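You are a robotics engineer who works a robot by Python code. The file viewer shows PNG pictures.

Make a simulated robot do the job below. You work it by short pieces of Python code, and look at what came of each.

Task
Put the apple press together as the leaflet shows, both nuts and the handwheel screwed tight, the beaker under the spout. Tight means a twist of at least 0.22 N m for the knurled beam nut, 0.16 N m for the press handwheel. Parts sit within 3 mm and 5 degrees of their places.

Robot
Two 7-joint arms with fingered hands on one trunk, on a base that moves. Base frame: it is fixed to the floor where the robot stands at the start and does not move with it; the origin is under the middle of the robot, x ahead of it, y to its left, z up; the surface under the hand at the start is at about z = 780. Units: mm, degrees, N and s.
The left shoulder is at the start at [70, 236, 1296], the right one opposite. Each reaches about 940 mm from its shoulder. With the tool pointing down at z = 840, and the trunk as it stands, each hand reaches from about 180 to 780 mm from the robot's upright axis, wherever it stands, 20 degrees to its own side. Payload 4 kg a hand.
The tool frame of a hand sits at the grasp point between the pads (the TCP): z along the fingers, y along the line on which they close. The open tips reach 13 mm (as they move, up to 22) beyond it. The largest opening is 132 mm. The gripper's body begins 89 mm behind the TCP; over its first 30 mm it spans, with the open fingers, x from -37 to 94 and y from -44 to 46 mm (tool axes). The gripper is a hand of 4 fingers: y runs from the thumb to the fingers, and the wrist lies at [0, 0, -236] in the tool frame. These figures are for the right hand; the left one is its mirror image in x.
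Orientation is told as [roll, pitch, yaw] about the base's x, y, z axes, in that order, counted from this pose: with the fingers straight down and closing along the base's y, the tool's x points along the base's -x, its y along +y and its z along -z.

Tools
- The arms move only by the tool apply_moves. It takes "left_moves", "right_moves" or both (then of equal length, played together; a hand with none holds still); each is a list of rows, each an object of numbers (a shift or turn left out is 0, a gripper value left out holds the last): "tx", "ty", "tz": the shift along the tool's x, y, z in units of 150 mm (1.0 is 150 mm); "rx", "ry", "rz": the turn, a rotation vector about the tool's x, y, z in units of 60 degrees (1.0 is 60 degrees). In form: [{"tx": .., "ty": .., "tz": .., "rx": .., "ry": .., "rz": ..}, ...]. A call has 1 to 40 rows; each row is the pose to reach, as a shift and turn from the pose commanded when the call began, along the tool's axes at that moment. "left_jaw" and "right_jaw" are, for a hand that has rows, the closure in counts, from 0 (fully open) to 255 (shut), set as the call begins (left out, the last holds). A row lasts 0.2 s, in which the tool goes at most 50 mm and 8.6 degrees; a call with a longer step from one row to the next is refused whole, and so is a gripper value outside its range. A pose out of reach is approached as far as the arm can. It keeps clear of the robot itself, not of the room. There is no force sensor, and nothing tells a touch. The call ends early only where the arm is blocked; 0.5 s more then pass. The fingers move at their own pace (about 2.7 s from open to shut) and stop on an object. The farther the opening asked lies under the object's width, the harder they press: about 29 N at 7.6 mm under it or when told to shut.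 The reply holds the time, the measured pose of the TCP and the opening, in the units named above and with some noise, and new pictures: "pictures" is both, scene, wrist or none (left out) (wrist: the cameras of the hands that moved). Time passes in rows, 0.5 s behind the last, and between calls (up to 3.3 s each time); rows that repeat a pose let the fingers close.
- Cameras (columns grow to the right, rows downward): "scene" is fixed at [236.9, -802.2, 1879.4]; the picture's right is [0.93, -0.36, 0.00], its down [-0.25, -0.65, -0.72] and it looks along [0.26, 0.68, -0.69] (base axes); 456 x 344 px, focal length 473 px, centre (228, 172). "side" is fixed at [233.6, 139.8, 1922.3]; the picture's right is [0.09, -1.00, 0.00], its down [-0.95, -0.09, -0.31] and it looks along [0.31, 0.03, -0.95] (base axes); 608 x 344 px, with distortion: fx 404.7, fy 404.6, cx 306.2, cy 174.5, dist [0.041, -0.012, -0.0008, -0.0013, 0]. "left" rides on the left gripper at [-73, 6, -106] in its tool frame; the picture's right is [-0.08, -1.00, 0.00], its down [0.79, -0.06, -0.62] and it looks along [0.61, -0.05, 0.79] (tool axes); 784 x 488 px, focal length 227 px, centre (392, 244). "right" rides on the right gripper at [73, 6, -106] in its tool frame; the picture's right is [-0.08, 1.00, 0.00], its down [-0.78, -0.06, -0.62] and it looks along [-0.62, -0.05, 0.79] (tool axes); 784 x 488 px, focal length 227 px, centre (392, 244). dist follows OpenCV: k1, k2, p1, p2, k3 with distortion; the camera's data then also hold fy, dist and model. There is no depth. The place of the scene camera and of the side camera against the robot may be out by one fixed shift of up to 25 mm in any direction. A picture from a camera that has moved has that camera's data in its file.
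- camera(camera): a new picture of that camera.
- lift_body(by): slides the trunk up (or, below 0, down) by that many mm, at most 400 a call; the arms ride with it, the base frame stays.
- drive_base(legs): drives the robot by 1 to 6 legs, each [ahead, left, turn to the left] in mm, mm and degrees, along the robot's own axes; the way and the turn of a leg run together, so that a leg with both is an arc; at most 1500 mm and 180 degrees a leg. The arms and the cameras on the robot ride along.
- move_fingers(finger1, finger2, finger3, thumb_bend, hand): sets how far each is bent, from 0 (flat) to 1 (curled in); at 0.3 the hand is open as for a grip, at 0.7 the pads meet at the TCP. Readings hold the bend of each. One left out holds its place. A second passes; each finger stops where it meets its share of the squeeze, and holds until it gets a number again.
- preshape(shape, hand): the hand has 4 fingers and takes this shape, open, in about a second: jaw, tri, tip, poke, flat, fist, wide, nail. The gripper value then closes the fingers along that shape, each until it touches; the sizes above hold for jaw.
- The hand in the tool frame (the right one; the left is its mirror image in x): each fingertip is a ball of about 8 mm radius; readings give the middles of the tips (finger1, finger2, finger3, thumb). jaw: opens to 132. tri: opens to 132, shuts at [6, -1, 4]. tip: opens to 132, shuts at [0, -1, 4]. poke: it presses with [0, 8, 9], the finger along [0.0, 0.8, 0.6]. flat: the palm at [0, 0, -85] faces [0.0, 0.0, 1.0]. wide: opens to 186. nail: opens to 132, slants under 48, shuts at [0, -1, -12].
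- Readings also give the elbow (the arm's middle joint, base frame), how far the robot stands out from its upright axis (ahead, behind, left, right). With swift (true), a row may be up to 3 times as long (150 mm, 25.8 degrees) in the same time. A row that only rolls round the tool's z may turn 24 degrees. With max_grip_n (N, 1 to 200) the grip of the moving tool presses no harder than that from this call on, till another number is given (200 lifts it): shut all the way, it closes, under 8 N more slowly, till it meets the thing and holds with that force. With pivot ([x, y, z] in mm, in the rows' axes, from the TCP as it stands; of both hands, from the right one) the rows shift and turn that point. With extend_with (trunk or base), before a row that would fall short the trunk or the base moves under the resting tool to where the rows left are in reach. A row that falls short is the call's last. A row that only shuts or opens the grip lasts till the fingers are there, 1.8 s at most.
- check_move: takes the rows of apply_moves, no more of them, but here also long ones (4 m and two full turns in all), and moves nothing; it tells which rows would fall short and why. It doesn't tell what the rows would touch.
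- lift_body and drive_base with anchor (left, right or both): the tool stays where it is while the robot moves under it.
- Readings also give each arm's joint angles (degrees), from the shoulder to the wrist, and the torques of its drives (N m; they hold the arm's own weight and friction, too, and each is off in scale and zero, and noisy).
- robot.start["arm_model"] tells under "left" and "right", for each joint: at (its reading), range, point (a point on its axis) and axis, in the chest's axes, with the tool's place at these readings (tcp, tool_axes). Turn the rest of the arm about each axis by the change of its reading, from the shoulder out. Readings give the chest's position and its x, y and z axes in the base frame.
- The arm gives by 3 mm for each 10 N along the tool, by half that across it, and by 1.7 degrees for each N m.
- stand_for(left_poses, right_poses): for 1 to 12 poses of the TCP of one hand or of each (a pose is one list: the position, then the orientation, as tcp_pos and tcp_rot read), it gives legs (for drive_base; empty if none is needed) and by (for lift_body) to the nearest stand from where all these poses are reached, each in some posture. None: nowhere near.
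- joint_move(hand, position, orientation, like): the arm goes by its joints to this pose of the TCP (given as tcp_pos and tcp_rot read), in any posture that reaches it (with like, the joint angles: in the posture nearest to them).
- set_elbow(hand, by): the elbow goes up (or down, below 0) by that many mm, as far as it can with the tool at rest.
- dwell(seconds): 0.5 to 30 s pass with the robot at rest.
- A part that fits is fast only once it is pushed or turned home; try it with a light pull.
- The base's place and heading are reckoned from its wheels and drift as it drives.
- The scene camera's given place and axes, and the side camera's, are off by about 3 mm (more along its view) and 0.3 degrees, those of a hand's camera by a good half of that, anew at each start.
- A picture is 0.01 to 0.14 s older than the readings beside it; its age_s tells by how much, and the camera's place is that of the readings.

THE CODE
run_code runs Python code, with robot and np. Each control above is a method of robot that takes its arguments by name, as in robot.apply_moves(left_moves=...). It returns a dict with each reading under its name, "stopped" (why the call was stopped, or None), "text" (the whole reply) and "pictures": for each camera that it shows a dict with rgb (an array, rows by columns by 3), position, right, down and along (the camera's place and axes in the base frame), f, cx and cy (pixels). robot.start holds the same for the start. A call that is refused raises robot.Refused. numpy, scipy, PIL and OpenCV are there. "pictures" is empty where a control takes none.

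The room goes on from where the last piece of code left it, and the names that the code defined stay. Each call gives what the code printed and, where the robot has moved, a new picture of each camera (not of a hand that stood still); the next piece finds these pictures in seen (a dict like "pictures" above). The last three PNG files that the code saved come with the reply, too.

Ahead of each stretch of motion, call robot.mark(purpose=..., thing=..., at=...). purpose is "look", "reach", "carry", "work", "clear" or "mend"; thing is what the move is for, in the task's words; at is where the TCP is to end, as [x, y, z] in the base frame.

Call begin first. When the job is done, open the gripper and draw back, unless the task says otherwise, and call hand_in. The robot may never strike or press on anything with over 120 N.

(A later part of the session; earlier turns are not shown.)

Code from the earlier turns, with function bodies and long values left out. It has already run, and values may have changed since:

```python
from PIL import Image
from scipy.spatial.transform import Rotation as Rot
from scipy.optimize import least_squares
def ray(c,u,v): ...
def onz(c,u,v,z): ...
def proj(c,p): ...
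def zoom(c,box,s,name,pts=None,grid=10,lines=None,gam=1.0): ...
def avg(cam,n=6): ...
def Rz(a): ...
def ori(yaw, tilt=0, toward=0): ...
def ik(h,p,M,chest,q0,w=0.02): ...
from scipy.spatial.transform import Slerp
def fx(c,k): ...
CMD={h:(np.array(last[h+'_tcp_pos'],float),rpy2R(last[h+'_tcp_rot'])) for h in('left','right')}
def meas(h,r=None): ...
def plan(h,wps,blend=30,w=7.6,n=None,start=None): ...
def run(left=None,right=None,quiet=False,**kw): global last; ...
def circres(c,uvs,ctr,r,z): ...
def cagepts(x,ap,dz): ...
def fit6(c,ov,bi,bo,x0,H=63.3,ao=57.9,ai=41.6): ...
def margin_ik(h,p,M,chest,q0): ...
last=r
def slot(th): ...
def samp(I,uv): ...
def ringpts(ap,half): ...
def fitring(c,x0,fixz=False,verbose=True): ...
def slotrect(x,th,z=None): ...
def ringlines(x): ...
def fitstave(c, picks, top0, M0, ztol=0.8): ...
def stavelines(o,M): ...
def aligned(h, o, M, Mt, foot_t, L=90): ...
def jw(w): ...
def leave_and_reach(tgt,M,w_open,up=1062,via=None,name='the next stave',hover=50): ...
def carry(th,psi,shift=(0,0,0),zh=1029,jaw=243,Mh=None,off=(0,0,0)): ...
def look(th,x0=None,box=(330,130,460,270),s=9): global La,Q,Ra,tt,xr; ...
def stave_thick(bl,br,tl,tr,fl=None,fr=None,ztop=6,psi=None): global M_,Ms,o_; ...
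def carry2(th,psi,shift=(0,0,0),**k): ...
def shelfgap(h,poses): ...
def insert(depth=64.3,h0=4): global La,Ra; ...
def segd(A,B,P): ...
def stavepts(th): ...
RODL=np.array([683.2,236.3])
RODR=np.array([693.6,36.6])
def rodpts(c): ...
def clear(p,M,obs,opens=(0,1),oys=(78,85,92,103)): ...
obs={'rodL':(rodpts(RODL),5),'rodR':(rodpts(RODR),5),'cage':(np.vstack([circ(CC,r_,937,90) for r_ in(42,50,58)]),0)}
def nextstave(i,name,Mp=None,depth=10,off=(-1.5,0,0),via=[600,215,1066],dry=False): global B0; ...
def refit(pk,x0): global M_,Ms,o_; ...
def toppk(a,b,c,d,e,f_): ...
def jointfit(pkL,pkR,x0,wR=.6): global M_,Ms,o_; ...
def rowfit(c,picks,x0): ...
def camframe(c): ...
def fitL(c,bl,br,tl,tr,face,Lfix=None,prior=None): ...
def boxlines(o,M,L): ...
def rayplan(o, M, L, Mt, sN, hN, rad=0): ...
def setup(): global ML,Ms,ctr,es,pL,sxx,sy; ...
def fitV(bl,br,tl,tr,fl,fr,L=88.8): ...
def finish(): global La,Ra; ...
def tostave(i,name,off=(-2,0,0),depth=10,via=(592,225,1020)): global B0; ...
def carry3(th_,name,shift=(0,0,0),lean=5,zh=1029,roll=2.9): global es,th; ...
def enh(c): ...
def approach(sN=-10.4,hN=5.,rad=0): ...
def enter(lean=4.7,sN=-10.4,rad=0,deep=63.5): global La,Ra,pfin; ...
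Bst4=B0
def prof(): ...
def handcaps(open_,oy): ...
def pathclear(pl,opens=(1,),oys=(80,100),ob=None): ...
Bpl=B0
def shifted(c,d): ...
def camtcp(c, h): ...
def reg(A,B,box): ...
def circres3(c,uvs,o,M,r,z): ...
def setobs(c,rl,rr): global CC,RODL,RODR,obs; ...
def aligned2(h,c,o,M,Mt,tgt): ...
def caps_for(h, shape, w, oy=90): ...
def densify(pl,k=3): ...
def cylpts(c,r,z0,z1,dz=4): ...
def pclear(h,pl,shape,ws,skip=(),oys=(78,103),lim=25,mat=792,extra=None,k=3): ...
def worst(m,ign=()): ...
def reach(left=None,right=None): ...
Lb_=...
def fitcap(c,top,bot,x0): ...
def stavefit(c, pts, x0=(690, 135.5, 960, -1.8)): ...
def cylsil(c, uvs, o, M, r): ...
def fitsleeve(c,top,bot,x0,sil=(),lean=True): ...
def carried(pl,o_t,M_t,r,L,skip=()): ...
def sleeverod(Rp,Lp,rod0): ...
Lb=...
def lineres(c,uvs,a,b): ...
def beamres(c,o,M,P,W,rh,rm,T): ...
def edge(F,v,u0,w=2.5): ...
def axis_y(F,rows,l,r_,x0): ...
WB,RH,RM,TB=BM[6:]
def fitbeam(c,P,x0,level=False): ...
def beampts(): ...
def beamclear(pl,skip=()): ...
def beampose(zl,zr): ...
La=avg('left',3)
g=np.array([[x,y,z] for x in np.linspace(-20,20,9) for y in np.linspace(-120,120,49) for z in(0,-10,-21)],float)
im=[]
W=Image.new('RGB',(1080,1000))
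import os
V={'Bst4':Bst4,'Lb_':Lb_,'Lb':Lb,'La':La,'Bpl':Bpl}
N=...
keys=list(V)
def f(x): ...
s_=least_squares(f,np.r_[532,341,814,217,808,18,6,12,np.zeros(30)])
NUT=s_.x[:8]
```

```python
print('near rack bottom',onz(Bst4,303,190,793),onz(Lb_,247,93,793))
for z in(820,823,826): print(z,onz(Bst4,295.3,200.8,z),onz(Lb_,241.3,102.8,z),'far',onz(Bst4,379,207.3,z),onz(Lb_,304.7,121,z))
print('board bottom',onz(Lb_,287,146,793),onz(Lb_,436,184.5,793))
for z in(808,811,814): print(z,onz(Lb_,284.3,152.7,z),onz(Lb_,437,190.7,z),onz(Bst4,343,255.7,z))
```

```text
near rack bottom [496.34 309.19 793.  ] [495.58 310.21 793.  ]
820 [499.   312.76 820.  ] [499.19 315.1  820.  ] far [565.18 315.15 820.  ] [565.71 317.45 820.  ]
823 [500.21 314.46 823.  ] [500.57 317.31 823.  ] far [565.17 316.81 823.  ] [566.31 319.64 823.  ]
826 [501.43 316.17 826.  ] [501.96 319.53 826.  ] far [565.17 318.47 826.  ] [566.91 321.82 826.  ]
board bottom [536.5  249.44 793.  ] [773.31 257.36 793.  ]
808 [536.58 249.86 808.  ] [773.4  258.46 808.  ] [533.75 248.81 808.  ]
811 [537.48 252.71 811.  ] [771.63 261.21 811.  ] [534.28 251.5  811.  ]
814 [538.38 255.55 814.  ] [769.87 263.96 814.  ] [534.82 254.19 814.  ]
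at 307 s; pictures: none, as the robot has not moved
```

```python
def boxpts(o,yaw,lx,ly,z0,z1,st=4):
    xs=np.linspace(lx[0],lx[1],max(2,int((lx[1]-lx[0])/st)+1));ys=np.linspace(ly[0],ly[1],max(2,int((ly[1]-ly[0])/st)+1));P=[]
    for z in np.linspace(z0,z1,4):
        P+=[[x,y,z] for x in xs for y in(ys[0],ys[-1])]+[[x,y,z] for x in(xs[0],xs[-1]) for y in ys]
    P+=[[x,y,z1] for x in xs[::2] for y in ys[::2]]
    return np.array(P)@Rz(yaw).T+[o[0],o[1],0]
obs['rackN']=(boxpts((496,309.5),2.6,(-21,0),(0,245),793,815),0);obs['rackF']=(boxpts((565,312.5),2.6,(0,21),(0,245),793,815),0)
obs['board']=(boxpts((536.5,249.7),2.0,(0,237),(-240,0),793,809),0)
Mn=ori(157);tn=np.r_[NUT[:2],NUT[4]-5.7]-Mn@[0,-.7,4.4];pre=tn+[0,0,45]
print(pclear('left',[(tn,Mn)],'tip',(46,33),oys=(78,85,92,103),mat=793))
p0,M0=CMD['left'];sl=Slerp([0,1],Rot.from_matrix([M0,Mn]))
pl=plan('left',[([660,170,1062],M0),([585,250,1030],sl(.45).as_matrix()),(pre+[2,-4,50],Mn),(pre,Mn,25)],blend=35)
pc=pclear('left',pl,'tip',(46,90,132),lim=30,mat=793);print(len(pl),pc)
Mq=ori(265);print('stand',[reach([(np.r_[RODR,1040],ori(a))]) for a in(100,)])
if worst(pc)>8 and reach(pl):
    robot.mark(purpose="reach",thing="first knurled nut",at=tn.round().tolist())
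    r=robot.preshape(shape='tip',hand='left')
    r=run(pl,left_jaw=jw(48))
    Ln=avg('left',3);zoom(Ln,(330,110,460,260),6,'a.png',grid=10,gam=.9)
```

```text
{'mat': (3.0, 'f2_0', 0.0), 'rackF': (5.9, 'th_1', 0.0), 'rackN': (13.0, 'f2_1', 0.0), 'board': (8.2, 'f23_0', 0.0)}
14 {'beam': (7.6, 'th_0', 4.0), 'rodL': (-7.5, 'th_0', 3.0), 'slvL': (29.3, 'th_0', 3.7), 'rackF': (26.0, 'th_0', 13.0)}
stand [True]
at 307 s; pictures: scene, side
```

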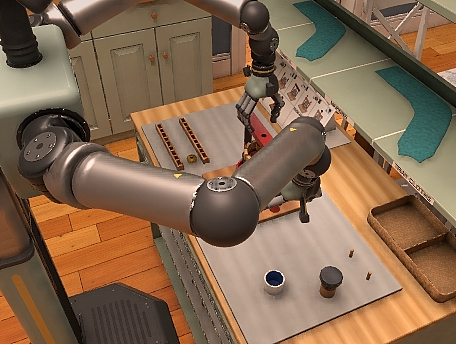

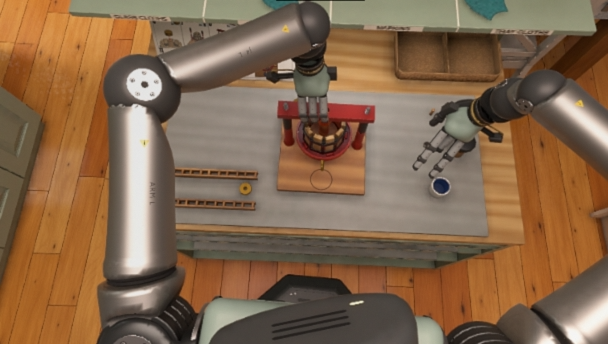

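```python
pl=plan('left',[([655,165,1070],M0),([570,235,1058],sl(.4).as_matrix()),(pre+[2,-6,60],Mn),(pre,Mn,25)],blend=35)
pc=pclear('left',pl,'tip',(46,90,132),lim=30,mat=793);print(len(pl),pc)
if worst(pc)>12 and reach(pl):
    robot.mark(purpose="reach",thing="first knurled nut",at=tn.round().tolist())
    r=robot.preshape(shape='tip',hand='left')
    r=run(pl,left_jaw=jw(48))
    Ln=avg('left',3);zoom(Ln,(330,110,460,260),6,'a.png',grid=10,gam=.9)
```

```text
15 {'beam': (26.3, 'th_0', 0.0), 'rodL': (7.2, 'th_0', 3.3), 'rackF': (26.0, 'th_0', 14.0)}
at 307 s; pictures: none, as the robot has not moved
```

```python
pl=plan('left',[([650,160,1072],M0),([560,215,1064],sl(.25).as_matrix()),(pre+[2,-6,60],Mn),(pre,Mn,25)],blend=35)
pc=pclear('left',pl,'tip',(46,90,132),lim=30,mat=793);print(len(pl),pc)
if worst(pc)>12 and reach(pl):
    robot.mark(purpose="reach",thing="first knurled nut",at=tn.round().tolist())
    r=robot.preshape(shape='tip',hand='left')
    r=run(pl,left_jaw=jw(48))
    Ln=avg('left',3);zoom(Ln,(330,110,460,260),6,'a.png',grid=10,gam=.9)
```

```text
15 {'beam': (26.3, 'th_0', 0.0), 'rodL': (25.7, 'th_0', 2.7), 'rackF': (26.0, 'th_0', 14.0)}
t 312.4 stopped None
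left [534.9 343.5 854.9] [0.0, -0.1, 156.9] err [2.01 0.08 1.25] [ 0.04  0.09 -0.1 ] w 48.6 [0.02, 0.56, 0.05, 0.55]
   q [93.7, 42.7, -120.4, 112.7, -62.9, -8.0, 44.3] tq [21.06, -2.5, 7.08, -0.26, 0.13, -0.02, 0.11]
at 312 s; pictures: scene, left, side, a.png
```

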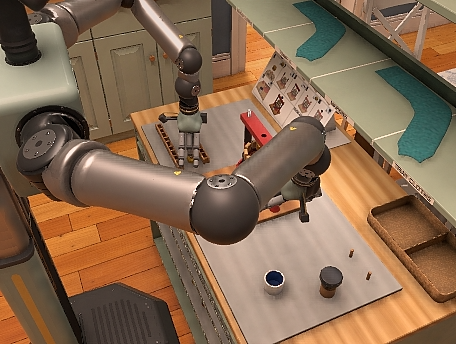

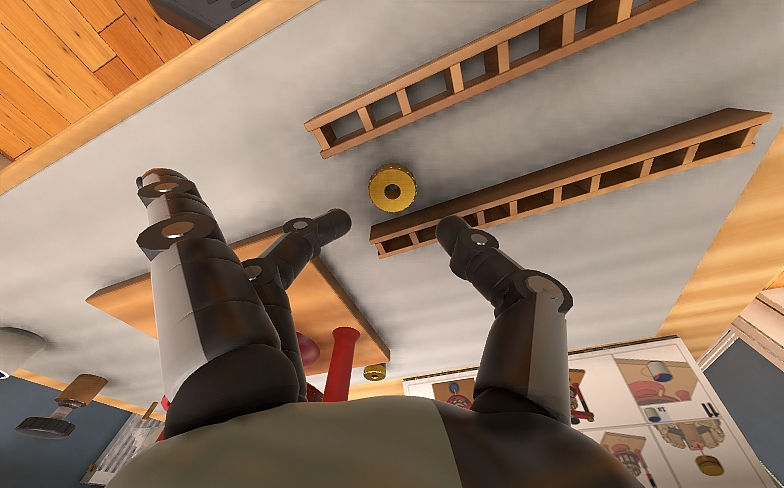

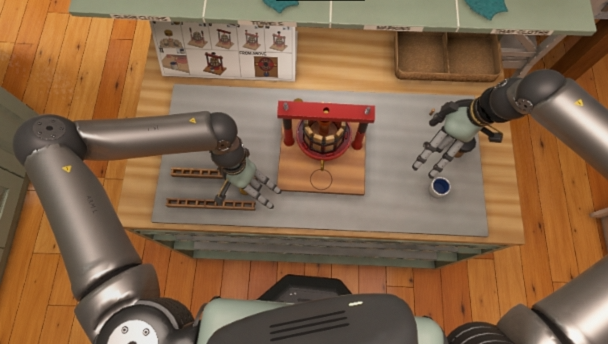

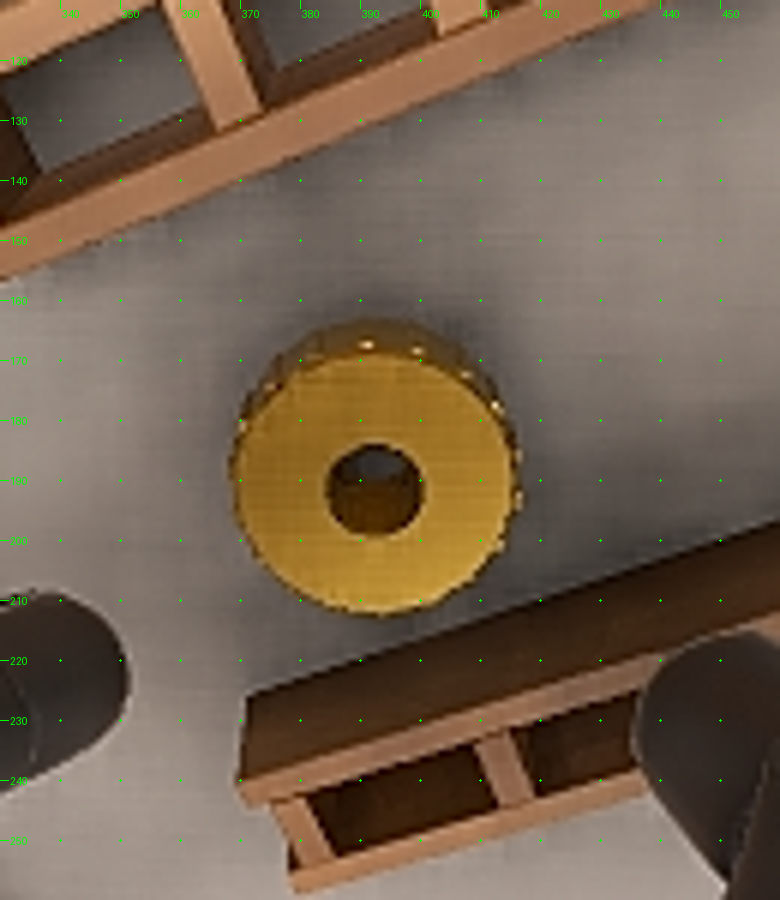

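```python
RN=NUT[5]-.8;RNH=NUT[6]
top=[(369,189.5),(376,174.5),(392,168.7),(408,174.3),(415.5,190),(408.5,206),(392,212.3),(375.7,205.7)];hole=[(384.2,191.5),(392.5,183.8),(400.8,191.5),(392.5,199.3)];bot=[(380,166),(392,163),(404,165.8)];hb=[(392,189.8)]
def f(x): return np.r_[circres(Ln,top,x[:2],RN,x[2]),circres(Ln,hole,x[:2],x[3],x[2]),circres(Ln,bot,x[:2],RN+.8,x[2]-x[4]),circres(Ln,hb,x[:2],x[3],x[2]-x[5])]
s_=least_squares(f,[533,344,810,5.9,11,15]);print(s_.x,np.sqrt(np.mean(s_.fun**2)));n1=s_.x[:3]
pm=camtcp(Ln,'left');print(pm-CMD['left'][0],'rack foot z if x=565:',[onz(Ln,371,225.7,z).round(1) for z in(790,793)])
tn=n1+[0,0,-5.7]+(CMD['left'][0]-pm)-Mn@[0,-.7,4.4];print(tn,tn-CMD['left'][0])
```

```text
[532.61 343.44 811.95   5.9    9.02  16.16] 0.12064759463516435
[ 2.75 -0.67  2.02] rack foot z if x=565: [array([567.5, 311.4, 790. ]), array([565.7, 312.4, 793. ])]
[529.59 343.46 808.63] [ -3.29   0.04 -45.03]
at 312 s; pictures: none, as the robot has not moved
```

```python
tn=tn+[.5,0,.6]
r=run(plan('left',[(tn+[0,0,16],Mn,18),(tn,Mn,9)],blend=4),left_jaw=jw(45))
L1=avg('left',3);zoom(L1,(330,170,460,280),8,'a.png',grid=10,gam=.9);print(r['left_fingertips'])
```

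```text
t 313.9 stopped None
left [529.  343.2 809.5] [0.0, -0.1, 156.9] err [-1.09 -0.26  0.27] [ 0.04  0.09 -0.1 ] w 45.8 [0.04, 0.57, 0.05, 0.56]
   q [87.9, 41.1, -121.6, 108.4, -58.7, -11.4, 41.4] tq [22.34, -0.71, 6.83, 0.75, 0.31, -0.12, 0.13]
[[-23.6, 98.9, -9.0], [0.3, 29.7, 3.9], [23.3, 98.1, -8.3], [0.1, -32.0, 2.8]]
at 314 s; pictures: scene, left, side, a.png
```

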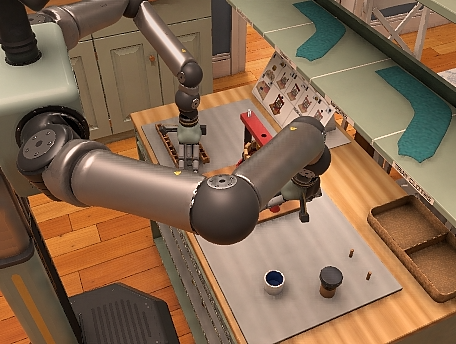

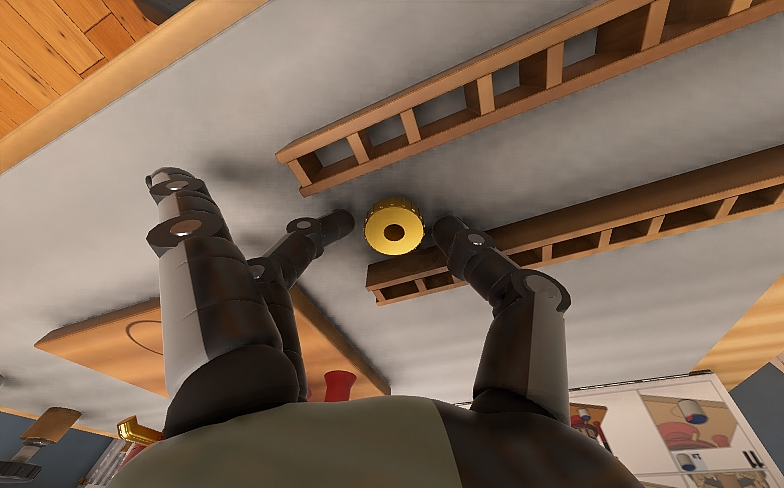

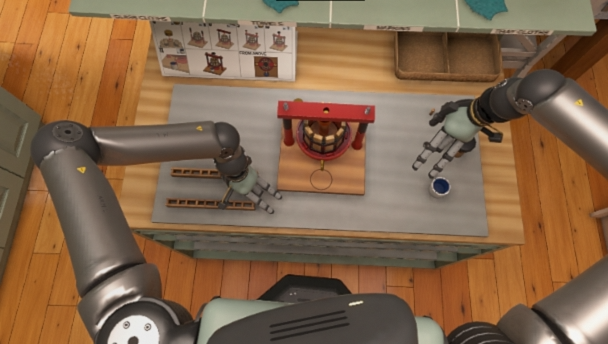

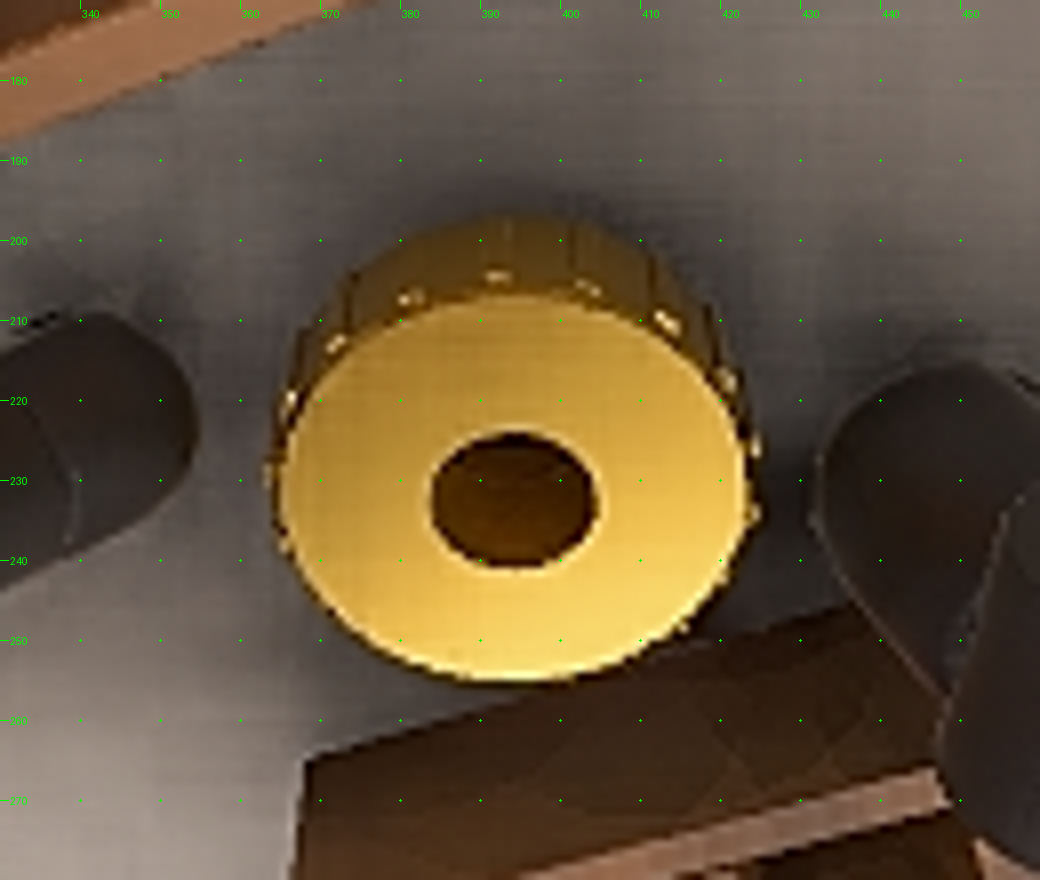

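```python
top1=[(364.8,231),(374,213.2),(394,206.7),(414,214),(423.4,231.5),(414,249),(394,255.5),(373.5,248.3)];hole1=[(383.6,232.3),(394.3,223.8),(405,232.5),(394.3,241.2)]
def fitnut(c,top,hole,x0,R=None,level=True):
    R=R or RN
    def f(x):
        M=Rot.from_rotvec(np.radians([x[3],x[4],0])).as_matrix()
        return np.r_[circres3(c,top,x[:3],M,R,0),circres3(c,hole,x[:3],M,R*5.9/16.56,0),x[3:]/(.05 if level else 6)]
    s_=least_squares(f,np.r_[x0,0,0]);x=s_.x;pm=camtcp(c,'left');Mm=meas('left')[1]
    print('nut',x,'rms %.2f'%np.sqrt(np.mean(s_.fun**2)),'in tool',Mm.T@(x[:3]-pm))
    return x[:3],Rot.from_rotvec(np.radians([x[3],x[4],0])).as_matrix()
for R in(16.3,16.56,16.8): fitnut(L1,top1,hole1,[531,343,810],R)
pm=camtcp(L1,'left');Mm=meas('left')[1]
T=[pm+Mm@np.array(t) for t in(last['left_fingertips'][1],last['left_fingertips'][3])];print(proj(L1,np.array(T)))
def ballline(c,p,r):
    d=p-c['position'];d/=np.linalg.norm(d);a=np.cross(d,[1,0,0]);a/=np.linalg.norm(a);b=np.cross(d,a);t=np.linspace(0,2*np.pi,50)
    return p+r*(np.outer(np.cos(t),a)+np.outer(np.sin(t),b))
zoom(L1,(310,195,480,265),7,'a.png',grid=10,gam=.6,lines=[ballline(L1,p,8.5) for p in T])
```

```text
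nut [532.19 343.49 811.67   0.    -0.  ] rms 0.27 in tool [-0.42 -0.63 -2.89]
nut [533.29 343.14 810.02   0.    -0.  ] rms 0.27 in tool [ 0.73 -0.73 -1.25]
nut [534.31 342.81 808.5    0.    -0.  ] rms 0.27 in tool [ 1.8  -0.83  0.27]
[[341.34 223.78]
 [447.57 231.53]]
at 314 s; pictures: a.png
```

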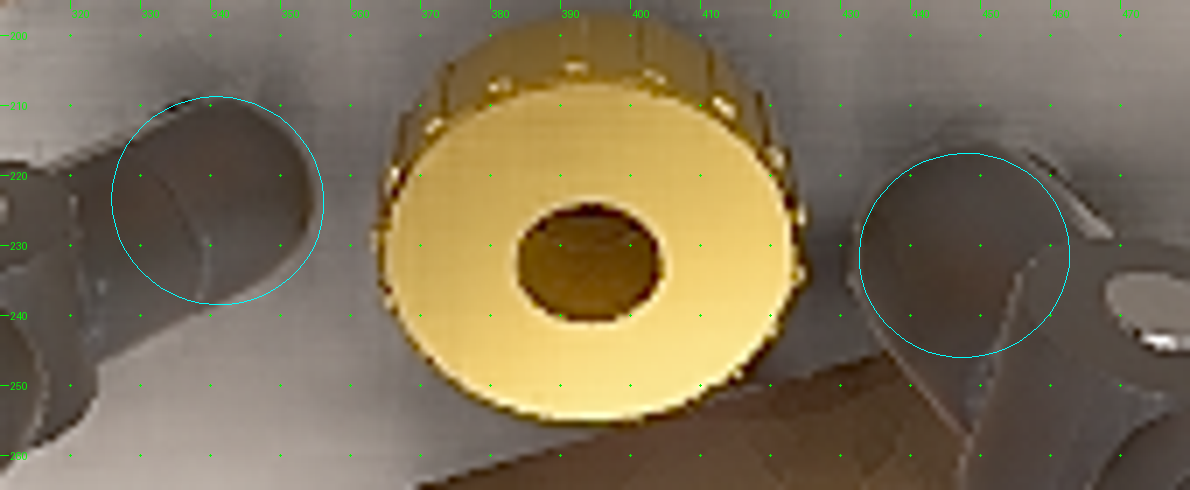

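```python
p0,M0=CMD['left'];p0=p0+M0@[.5,-.3,0]
Me=ori(245);e=np.r_[RODR,1040+9+15]-Me@[0,-1,0]
sl=Slerp([0,1],Rot.from_matrix([M0,Me]))
pl=plan('left',[(p0+[0,0,25],M0,12),([545,300,985],sl(.15).as_matrix()),([600,150,1082],sl(.6).as_matrix()),(e+[-25,15,20],Me),(e+[0,0,12],Me),(e,Me,10)],blend=30,start=(p0,M0))
pc=pclear('left',pl[2:],'tip',(33,),lim=35,mat=793);print(len(pl),pc,reach(pl))
cc=carried(pl[2:],np.array([0,-1,15.]),np.diag([1,-1,-1.]),18,16);print(cc)
print([k for k in last if 'chest' in k or 'trunk' in k])
```

```text
20 {'rackF': (24.5, 'th_0', 0.0), 'rackN': (28.2, 'f2_0', 0.0), 'board': (26.7, 'f23_0', 0.0), 'rodR': (17.7, 'th_0', 17.0)} True
{'rackN': 24.4, 'rackF': 19.9, 'rodR': 9.0}
['trunk travel left (down, up)', 'chest position', 'chest axes']
at 314 s; pictures: scene, side
```

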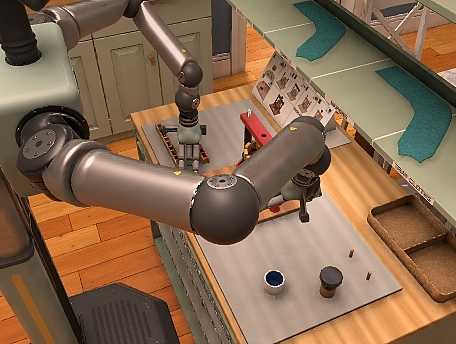

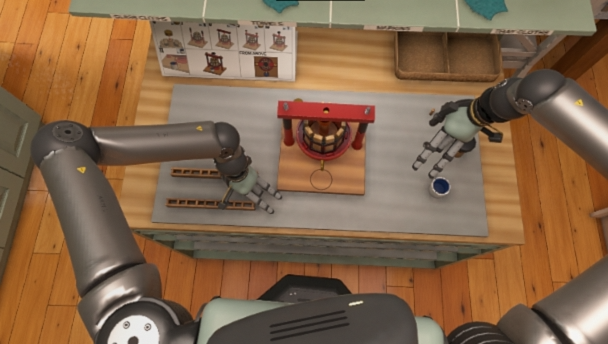

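```python
ch=np.array(last['chest position']);print(ch)
q=np.array(last['left_joint angles'])
for p,M in pl: q,er=ik('left',p,M,ch,q)
print(q.round(),er)
for z in(1040,1025):
    q2,er=ik('left',np.r_[RODR,z],Me,ch,q);print(z,q2.round(),er)
if worst(pc)>10:
    r=run([(p0,M0)]*3+pl[:3],left_jaw=jw(26),max_grip_n=15);print(r['left_fingertips'])
    L1=avg('left',3);zoom(L1,(330,170,460,280),8,'a.png',grid=10,gam=.9);plrest=pl[3:]
```

```text
[  92.5  120.9 1299.4]
[ 108.  -18. -118.   42.  -80.   36.  124.] 0.0006169278581759197
1040 [ 105.  -17. -117.   44.  -78.   33.  126.] 0.0025336835792594365
1025 [ 104.  -17. -117.   44.  -77.   32.  127.] 0.0031986494650915083
t 316.4 stopped None
left [531.8 342.6 845.1] [0.0, -0.1, 157.4] err [0.   2.48 0.6 ] [ 0.04  0.09 -0.32] w 30.0 [0.21, 0.63, 0.21, 0.6]
   q [93.2, 42.1, -121.1, 112.5, -61.9, -8.6, 45.0] tq [21.68, -1.35, 6.29, 0.0, 0.12, -0.08, 0.17]
[[-22.7, 82.6, 1.9], [-0.2, 20.2, 4.9], [23.4, 82.7, 2.3], [0.0, -23.0, 2.6]]
at 316 s; pictures: scene, left, side, a.png
```

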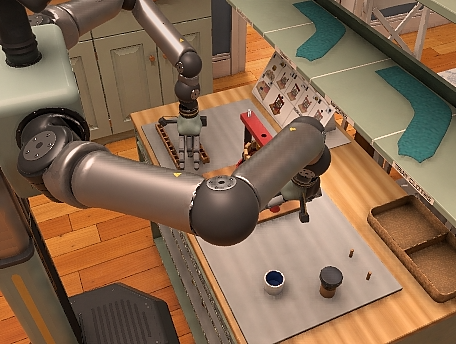

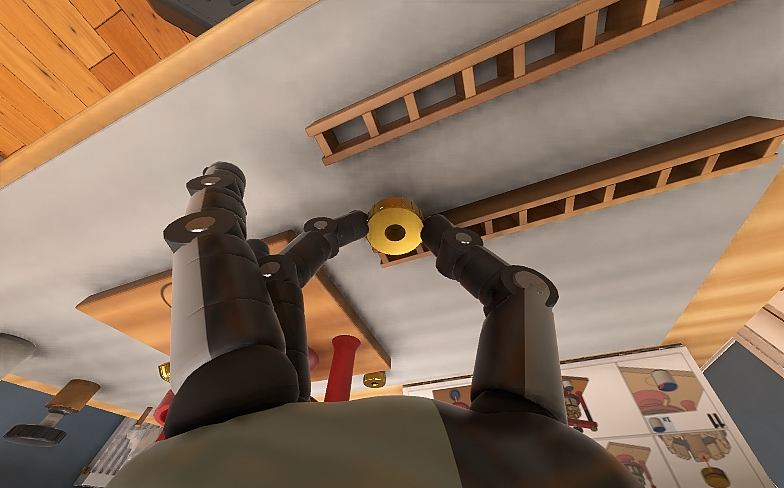

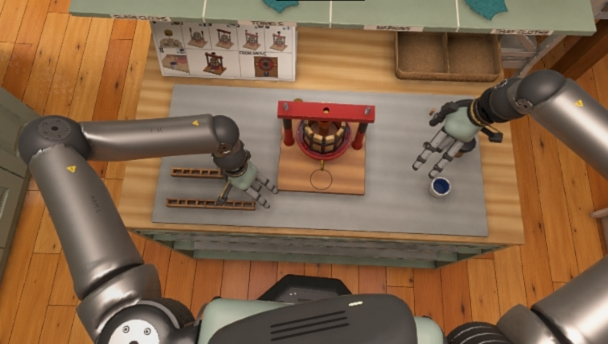

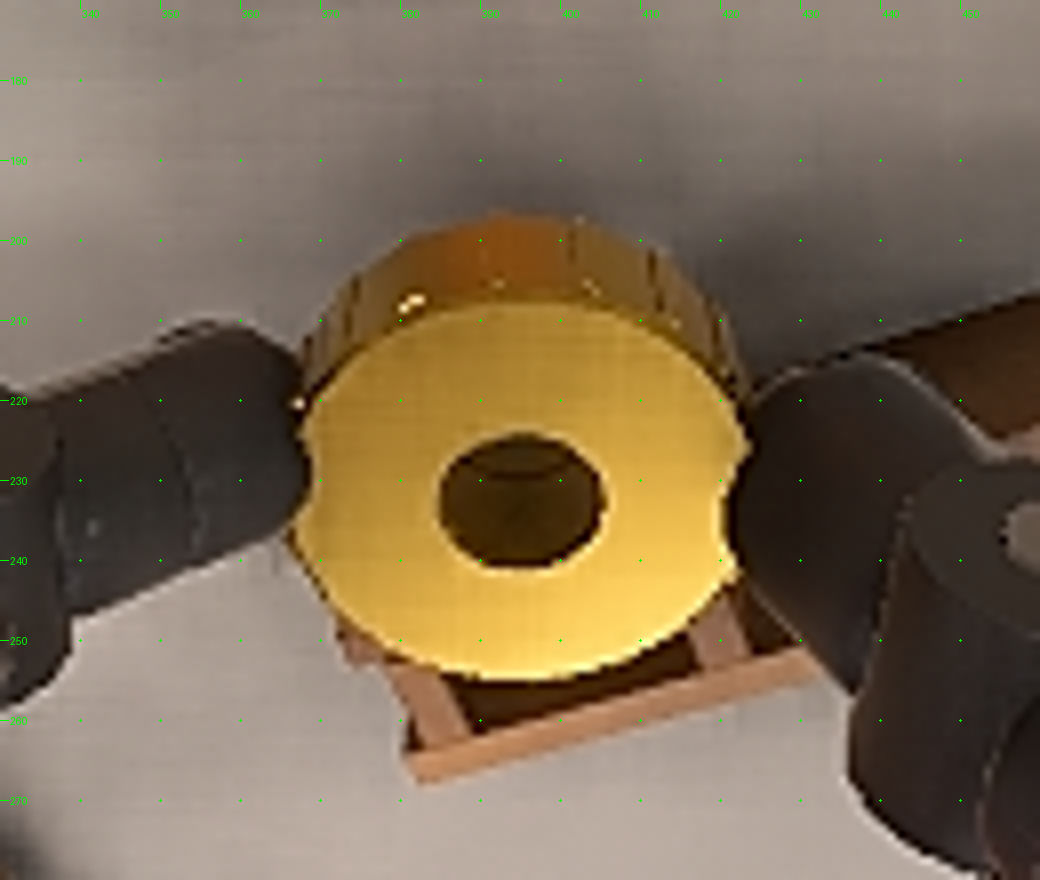

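```python
top2=[(368,221.5),(375,213.8),(395,207.4),(415,214.8),(422.8,226),(415,248.7),(394.7,255),(374.5,248),(367,238)];hole2=[(384.7,232.5),(395.3,224),(406,232.7),(395.3,241.4)]
on,Mnt=fitnut(L1,top2,hole2,[531,343,846],level=False)
pm=camtcp(L1,'left');Mm=meas('left')[1];on_t=Mm.T@(on-pm);Mn_t=Mm.T@Mnt;print(Mn_t[:,2])
robot.mark(purpose="carry",thing="first knurled nut onto the right rod",at=e.round().tolist())
r=run(plrest+[plrest[-1]]);print(r['left_fingertips'])
La=avg('left',3);Ra=avg('right',4)
zoom(La,(340,130,450,270),7,'a.png',grid=10,gam=.8);zoom(Ra,(365,280,435,355),13,'b.png',grid=5,gam=.8)
```

```text
nut [535.84 341.96 844.62   1.64  -0.52] rms 0.31 in tool [ 1.96 -1.58 -0.15]
[ 0.    0.03 -1.  ]
t 321.1 stopped None
left [ 696.    33.1 1064.3] [0.0, 0.0, -115.0] err [ 0.69 -1.08  0.3 ] [ 0.  0. -0.] w 29.9 [0.27, 0.63, 0.27, 0.6]
   q [113.2, -16.9, -124.6, 50.9, -70.5, 42.8, 133.3] tq [29.58, 2.99, 2.94, -6.66, 0.23, -0.1, 0.1]
[[-23.1, 77.2, 3.2], [-0.2, 20.2, 4.9], [23.3, 76.9, 4.1], [0.0, -23.0, 2.6]]
at 321 s; pictures: scene, left, side, a.png, b.png
```

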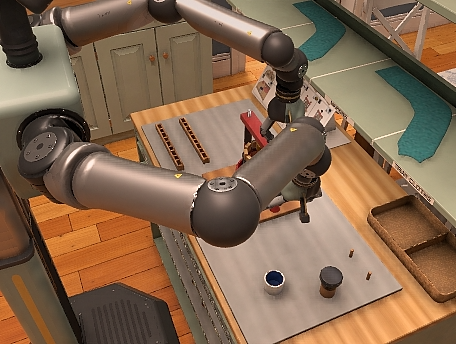

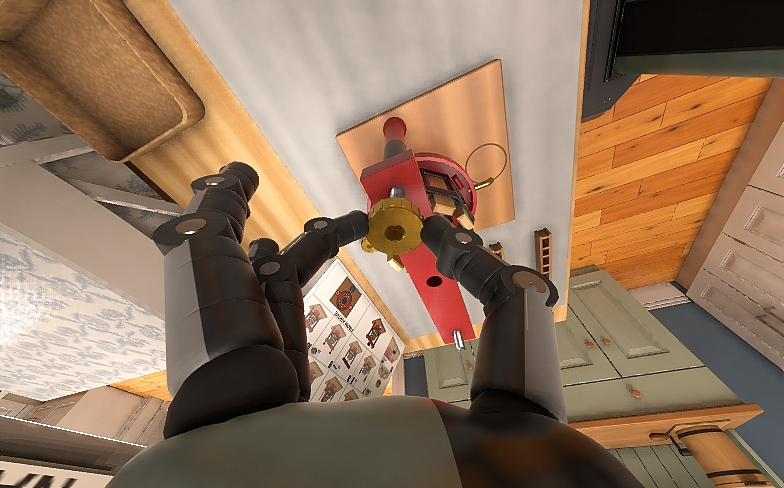

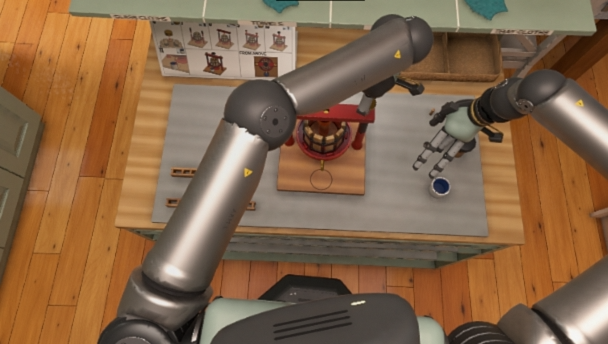

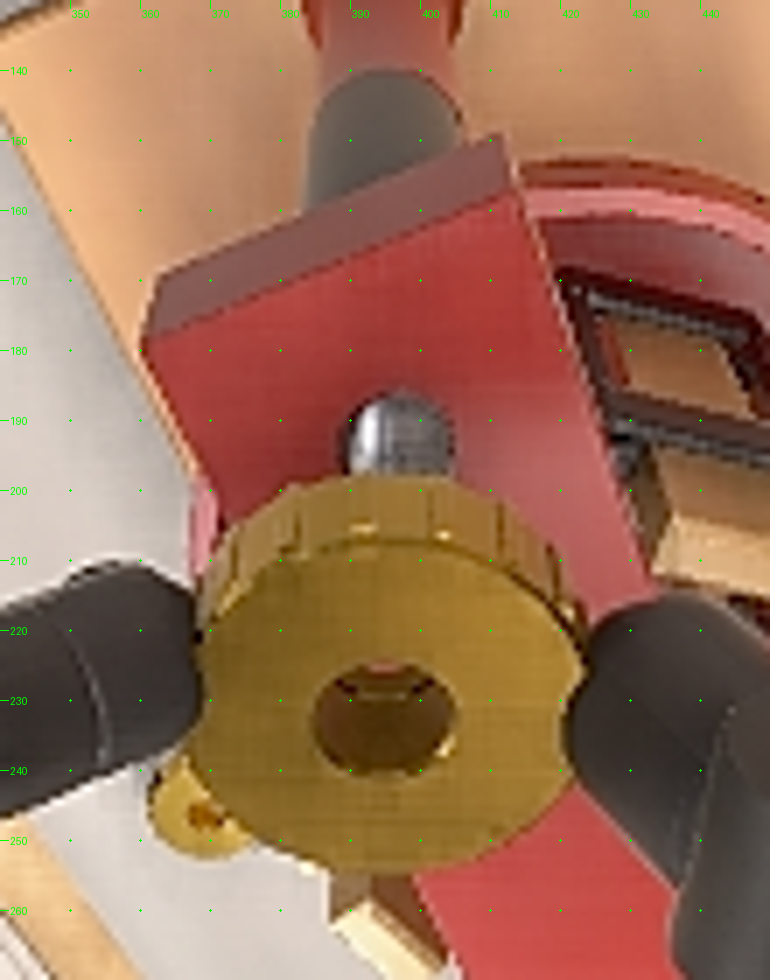

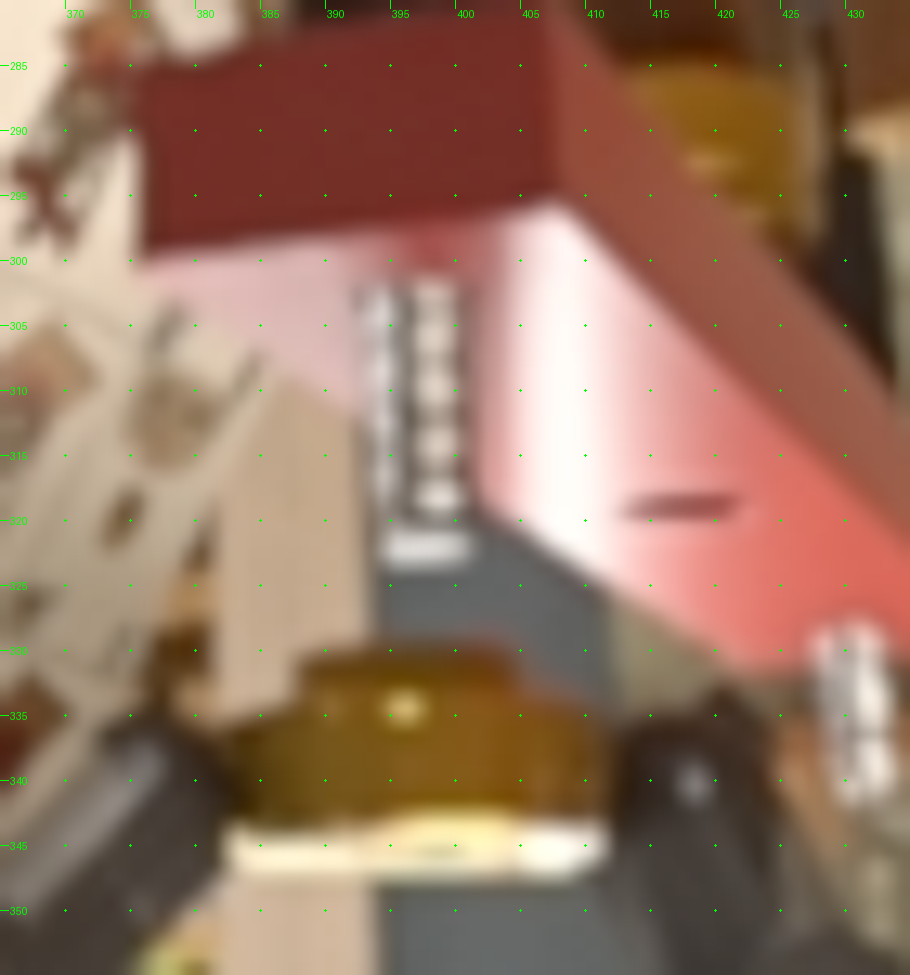

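```python
zoom(La,(380,178,415,205),28,'a.png',grid=5,gam=.7)
zoom(La,(400,260,480,360),9,'b.png',grid=5,gam=.8)
```

```text
at 321 s; pictures: a.png, b.png
```

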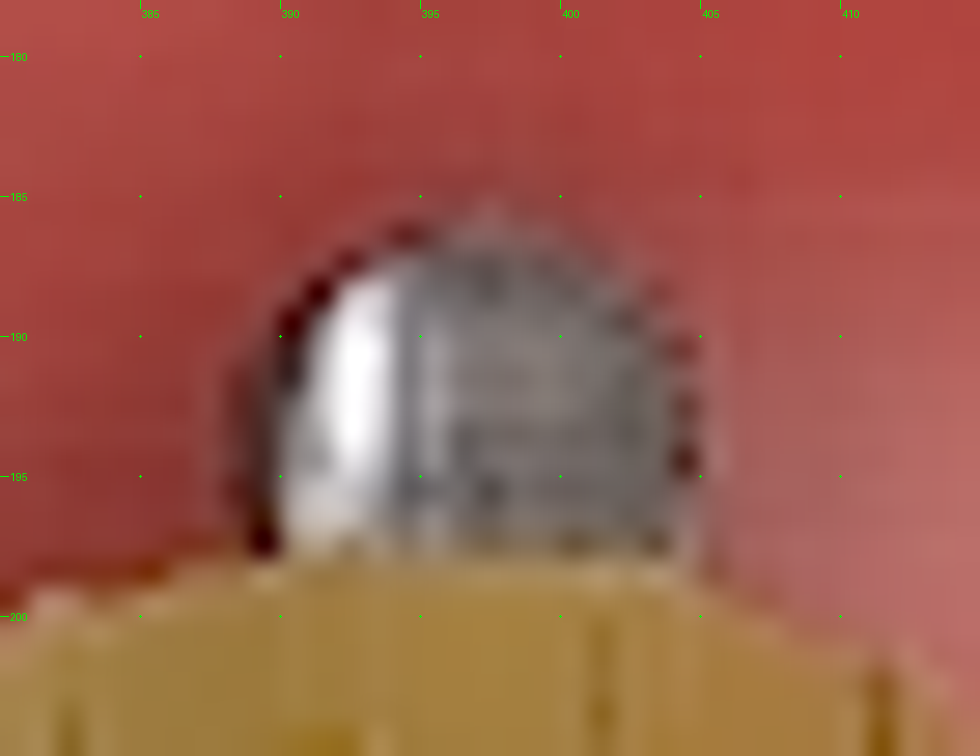

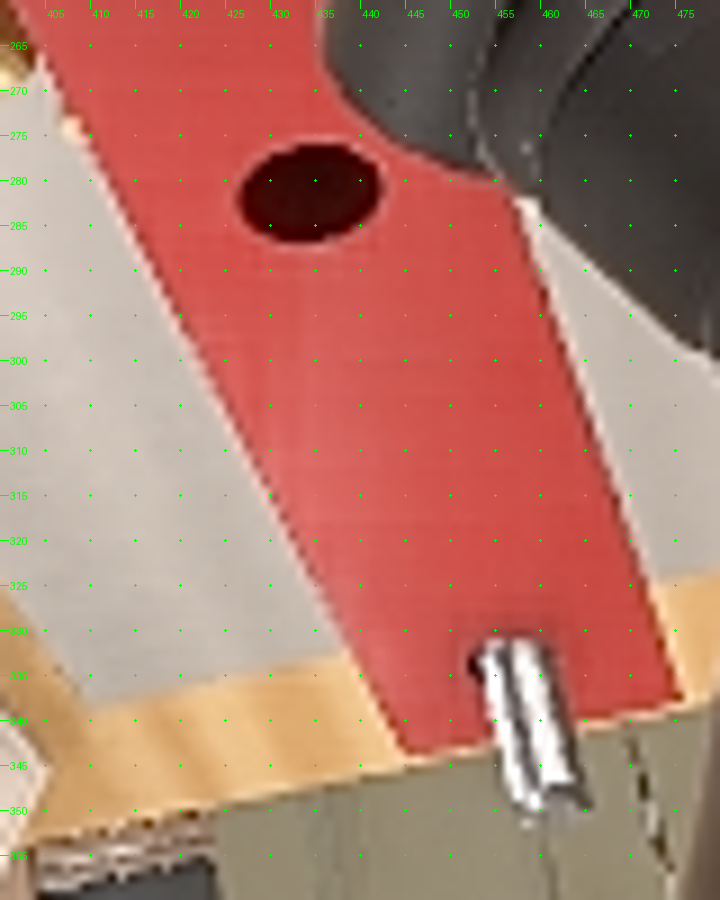

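```python
pk=[((20,-120,0),(359.7,179.3)),((-20,-120,0),(414,157)),((20,-120,-TB),(362.3,169.3)),((-20,-120,-TB),(411.3,148.7)),((0,0,0),(434.2,281.3)),((20,120,0),(445,344.3)),((-20,120,0),(476.2,338))]
def f(x):
    M=Rot.from_rotvec(np.radians(x[3:6])).as_matrix()
    return np.r_[np.concatenate([proj(La,M@(np.array(p,float)*[1,x[6] if abs(p[1])>100 else 1,1])+x[:3])[0]-uv for p,uv in pk]),x[3:5]/.7,(x[6]-1)/.004]
s3=least_squares(f,[691,135,1016,0,0,2,1]);print(s3.x,s3.fun.round(1));zb=s3.x[2]
Mr=Rot.from_rotvec(np.radians(s3.x[3:6])).as_matrix();hR=s3.x[:3]+Mr@[0,-100,0];print('hole',hR)
s2=least_squares(lambda x:circres(La,[(389.7,194),(397.2,186.2),(404.3,194),(392,188.3),(402.5,188.7)],x[:2],5,hR[2]),hR[:2]);print('rod',s2.x,s2.fun.round(1));rodxy=s2.x
top2=[(368,221.5),(375,213.8),(395,207.2),(415,214.8),(422.8,226),(415,248.7),(394.7,254.8),(374.5,248),(367,238)];hole2=[(384.5,232.5),(395,224),(405.7,232.7),(395,241.2)]
for R in(16.3,16.56): on,Mnt=fitnut(La,top2,hole2,[695,34,1064],R=R,level=False);print('nut-rod',on[:2]-rodxy,'nut top above beam',on[2]-hR[2])
# right camera
o,d=ray(Ra,396.8,345);a=o+d*(35-o[1])/d[1];o,d=ray(Ra,397.4,322);b=o+d*(35-o[1])/d[1];o,d=ray(Ra,396.6,301.7);c_=o+d*(35-o[1])/d[1];print('right cam: nut top',a,'rod tip',b,'beam top',c_,a-b)
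```

```text
[ 689.43  134.92 1018.33    0.18   -0.13    1.79    1.  ] [-0.2  0.3 -0.3  0.2  0.3 -0.2  0.2 -0.3  0.2  0.1 -0.1 -0.  -0.1 -0.   0.3 -0.2  0. ]
hole [ 692.56   34.97 1018.01]
rod [692.03  34.22] [0.5 0.1 0.6 0.1 0. ]
nut [ 694.57   35.02 1066.23    0.55    1.59] rms 0.26 in tool [ 0.57 -1.2  -1.43]
nut-rod [2.54 0.8 ] nut top above beam 48.21928257283355
nut [ 694.96   36.13 1064.56    0.55    1.59] rms 0.26 in tool [ 1.74 -1.31  0.24]
nut-rod [2.93 1.91] nut top above beam 46.551305229089735
right cam: nut top [ 699.07   35.   1062.01] rod tip [ 697.38   35.   1037.99] beam top [ 697.4    35.   1014.65] [ 1.69  0.   24.02]
at 321 s; pictures: none, as the robot has not moved
```

```python
p0,M0=CMD['left'];p1=p0+[-2.4,-1.35,0]
r=run([(p1+[0,0,-2.5],M0),(p1+[0,0,-5],M0),(p1+[0,0,-7.5],M0),(p1+[0,0,-10],M0)]);print(r['left_fingertips'])
def views():
    global La,Ra
    La=avg('left',3);Ra=avg('right',4)
    zoom(La,(340,150,450,270),7,'a.png',grid=10,gam=.8);zoom(Ra,(365,280,435,355),13,'b.png',grid=5,gam=.8)
views()
```

```text
t 322.2 stopped None
left [ 692.2   33.1 1054.9] [0.0, 0.0, -115.0] err [-0.71  0.27  0.9 ] [ 0.  0. -0.] w 29.9 [0.27, 0.63, 0.27, 0.6]
   q [112.3, -16.3, -123.6, 52.3, -70.2, 40.8, 134.3] tq [27.15, 2.98, 3.27, -6.4, 0.0, -0.21, 0.1]
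[[-23.1, 77.2, 3.2], [-0.2, 20.2, 4.9], [23.3, 76.9, 4.1], [0.0, -23.0, 2.6]]
at 322 s; pictures: scene, left, side, a.png, b.png
```

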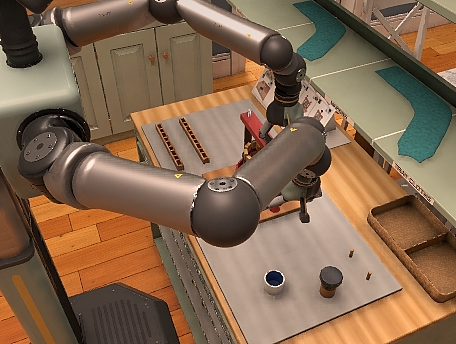

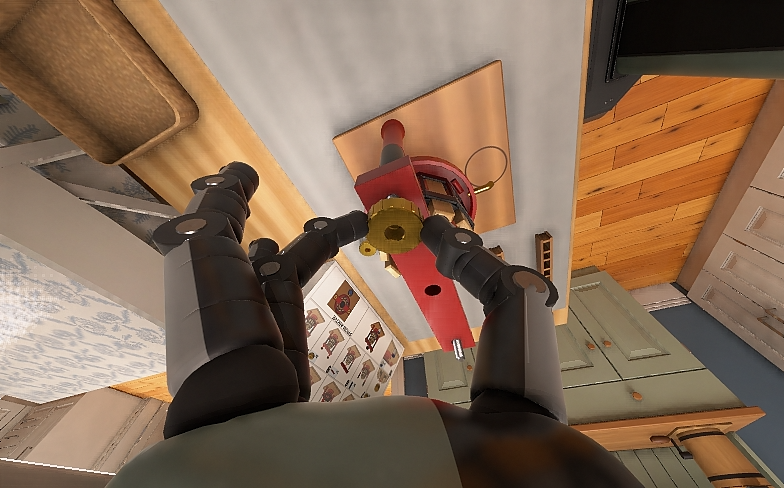

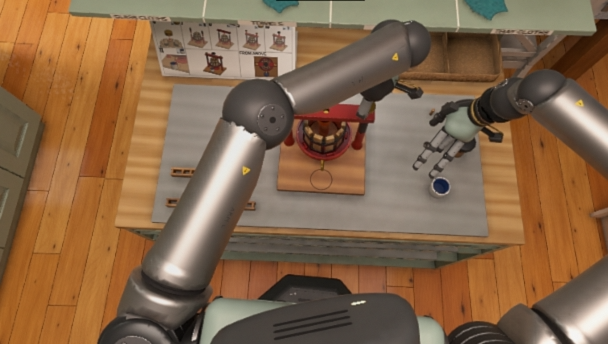

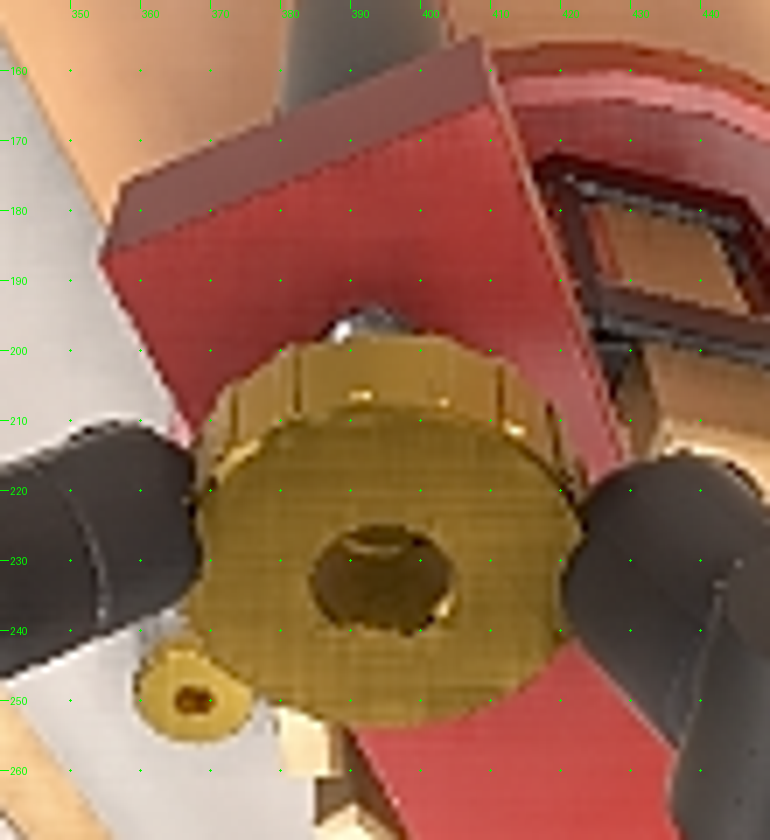

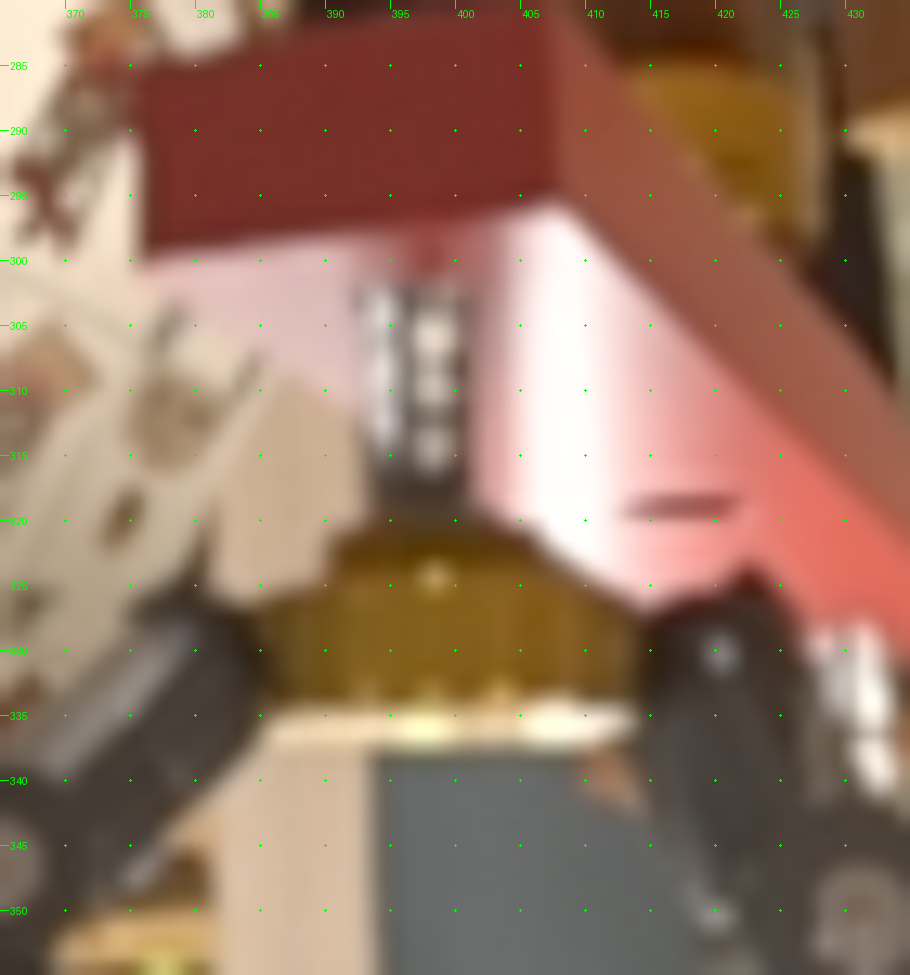

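```python
def beamfit2(c,pk,x0):
    def f(x):
        M=Rot.from_rotvec(np.radians(x[3:6])).as_matrix()
        return np.r_[np.concatenate([proj(c,M@np.array(p,float)+x[:3])[0]-uv for p,uv in pk]),x[3:5]/.5]
    s3=least_squares(f,x0);print('beam',s3.x,'rms %.2f'%np.sqrt(np.mean(s3.fun**2)));return s3.x[:3],Rot.from_rotvec(np.radians(s3.x[3:6])).as_matrix()
zoom(La,(400,265,480,365),8,'b.png',grid=5,gam=.8);zoom(La,(355,185,435,262),13,'a.png',grid=5,gam=.7)
```

```text
at 322 s; pictures: b.png, a.png
```

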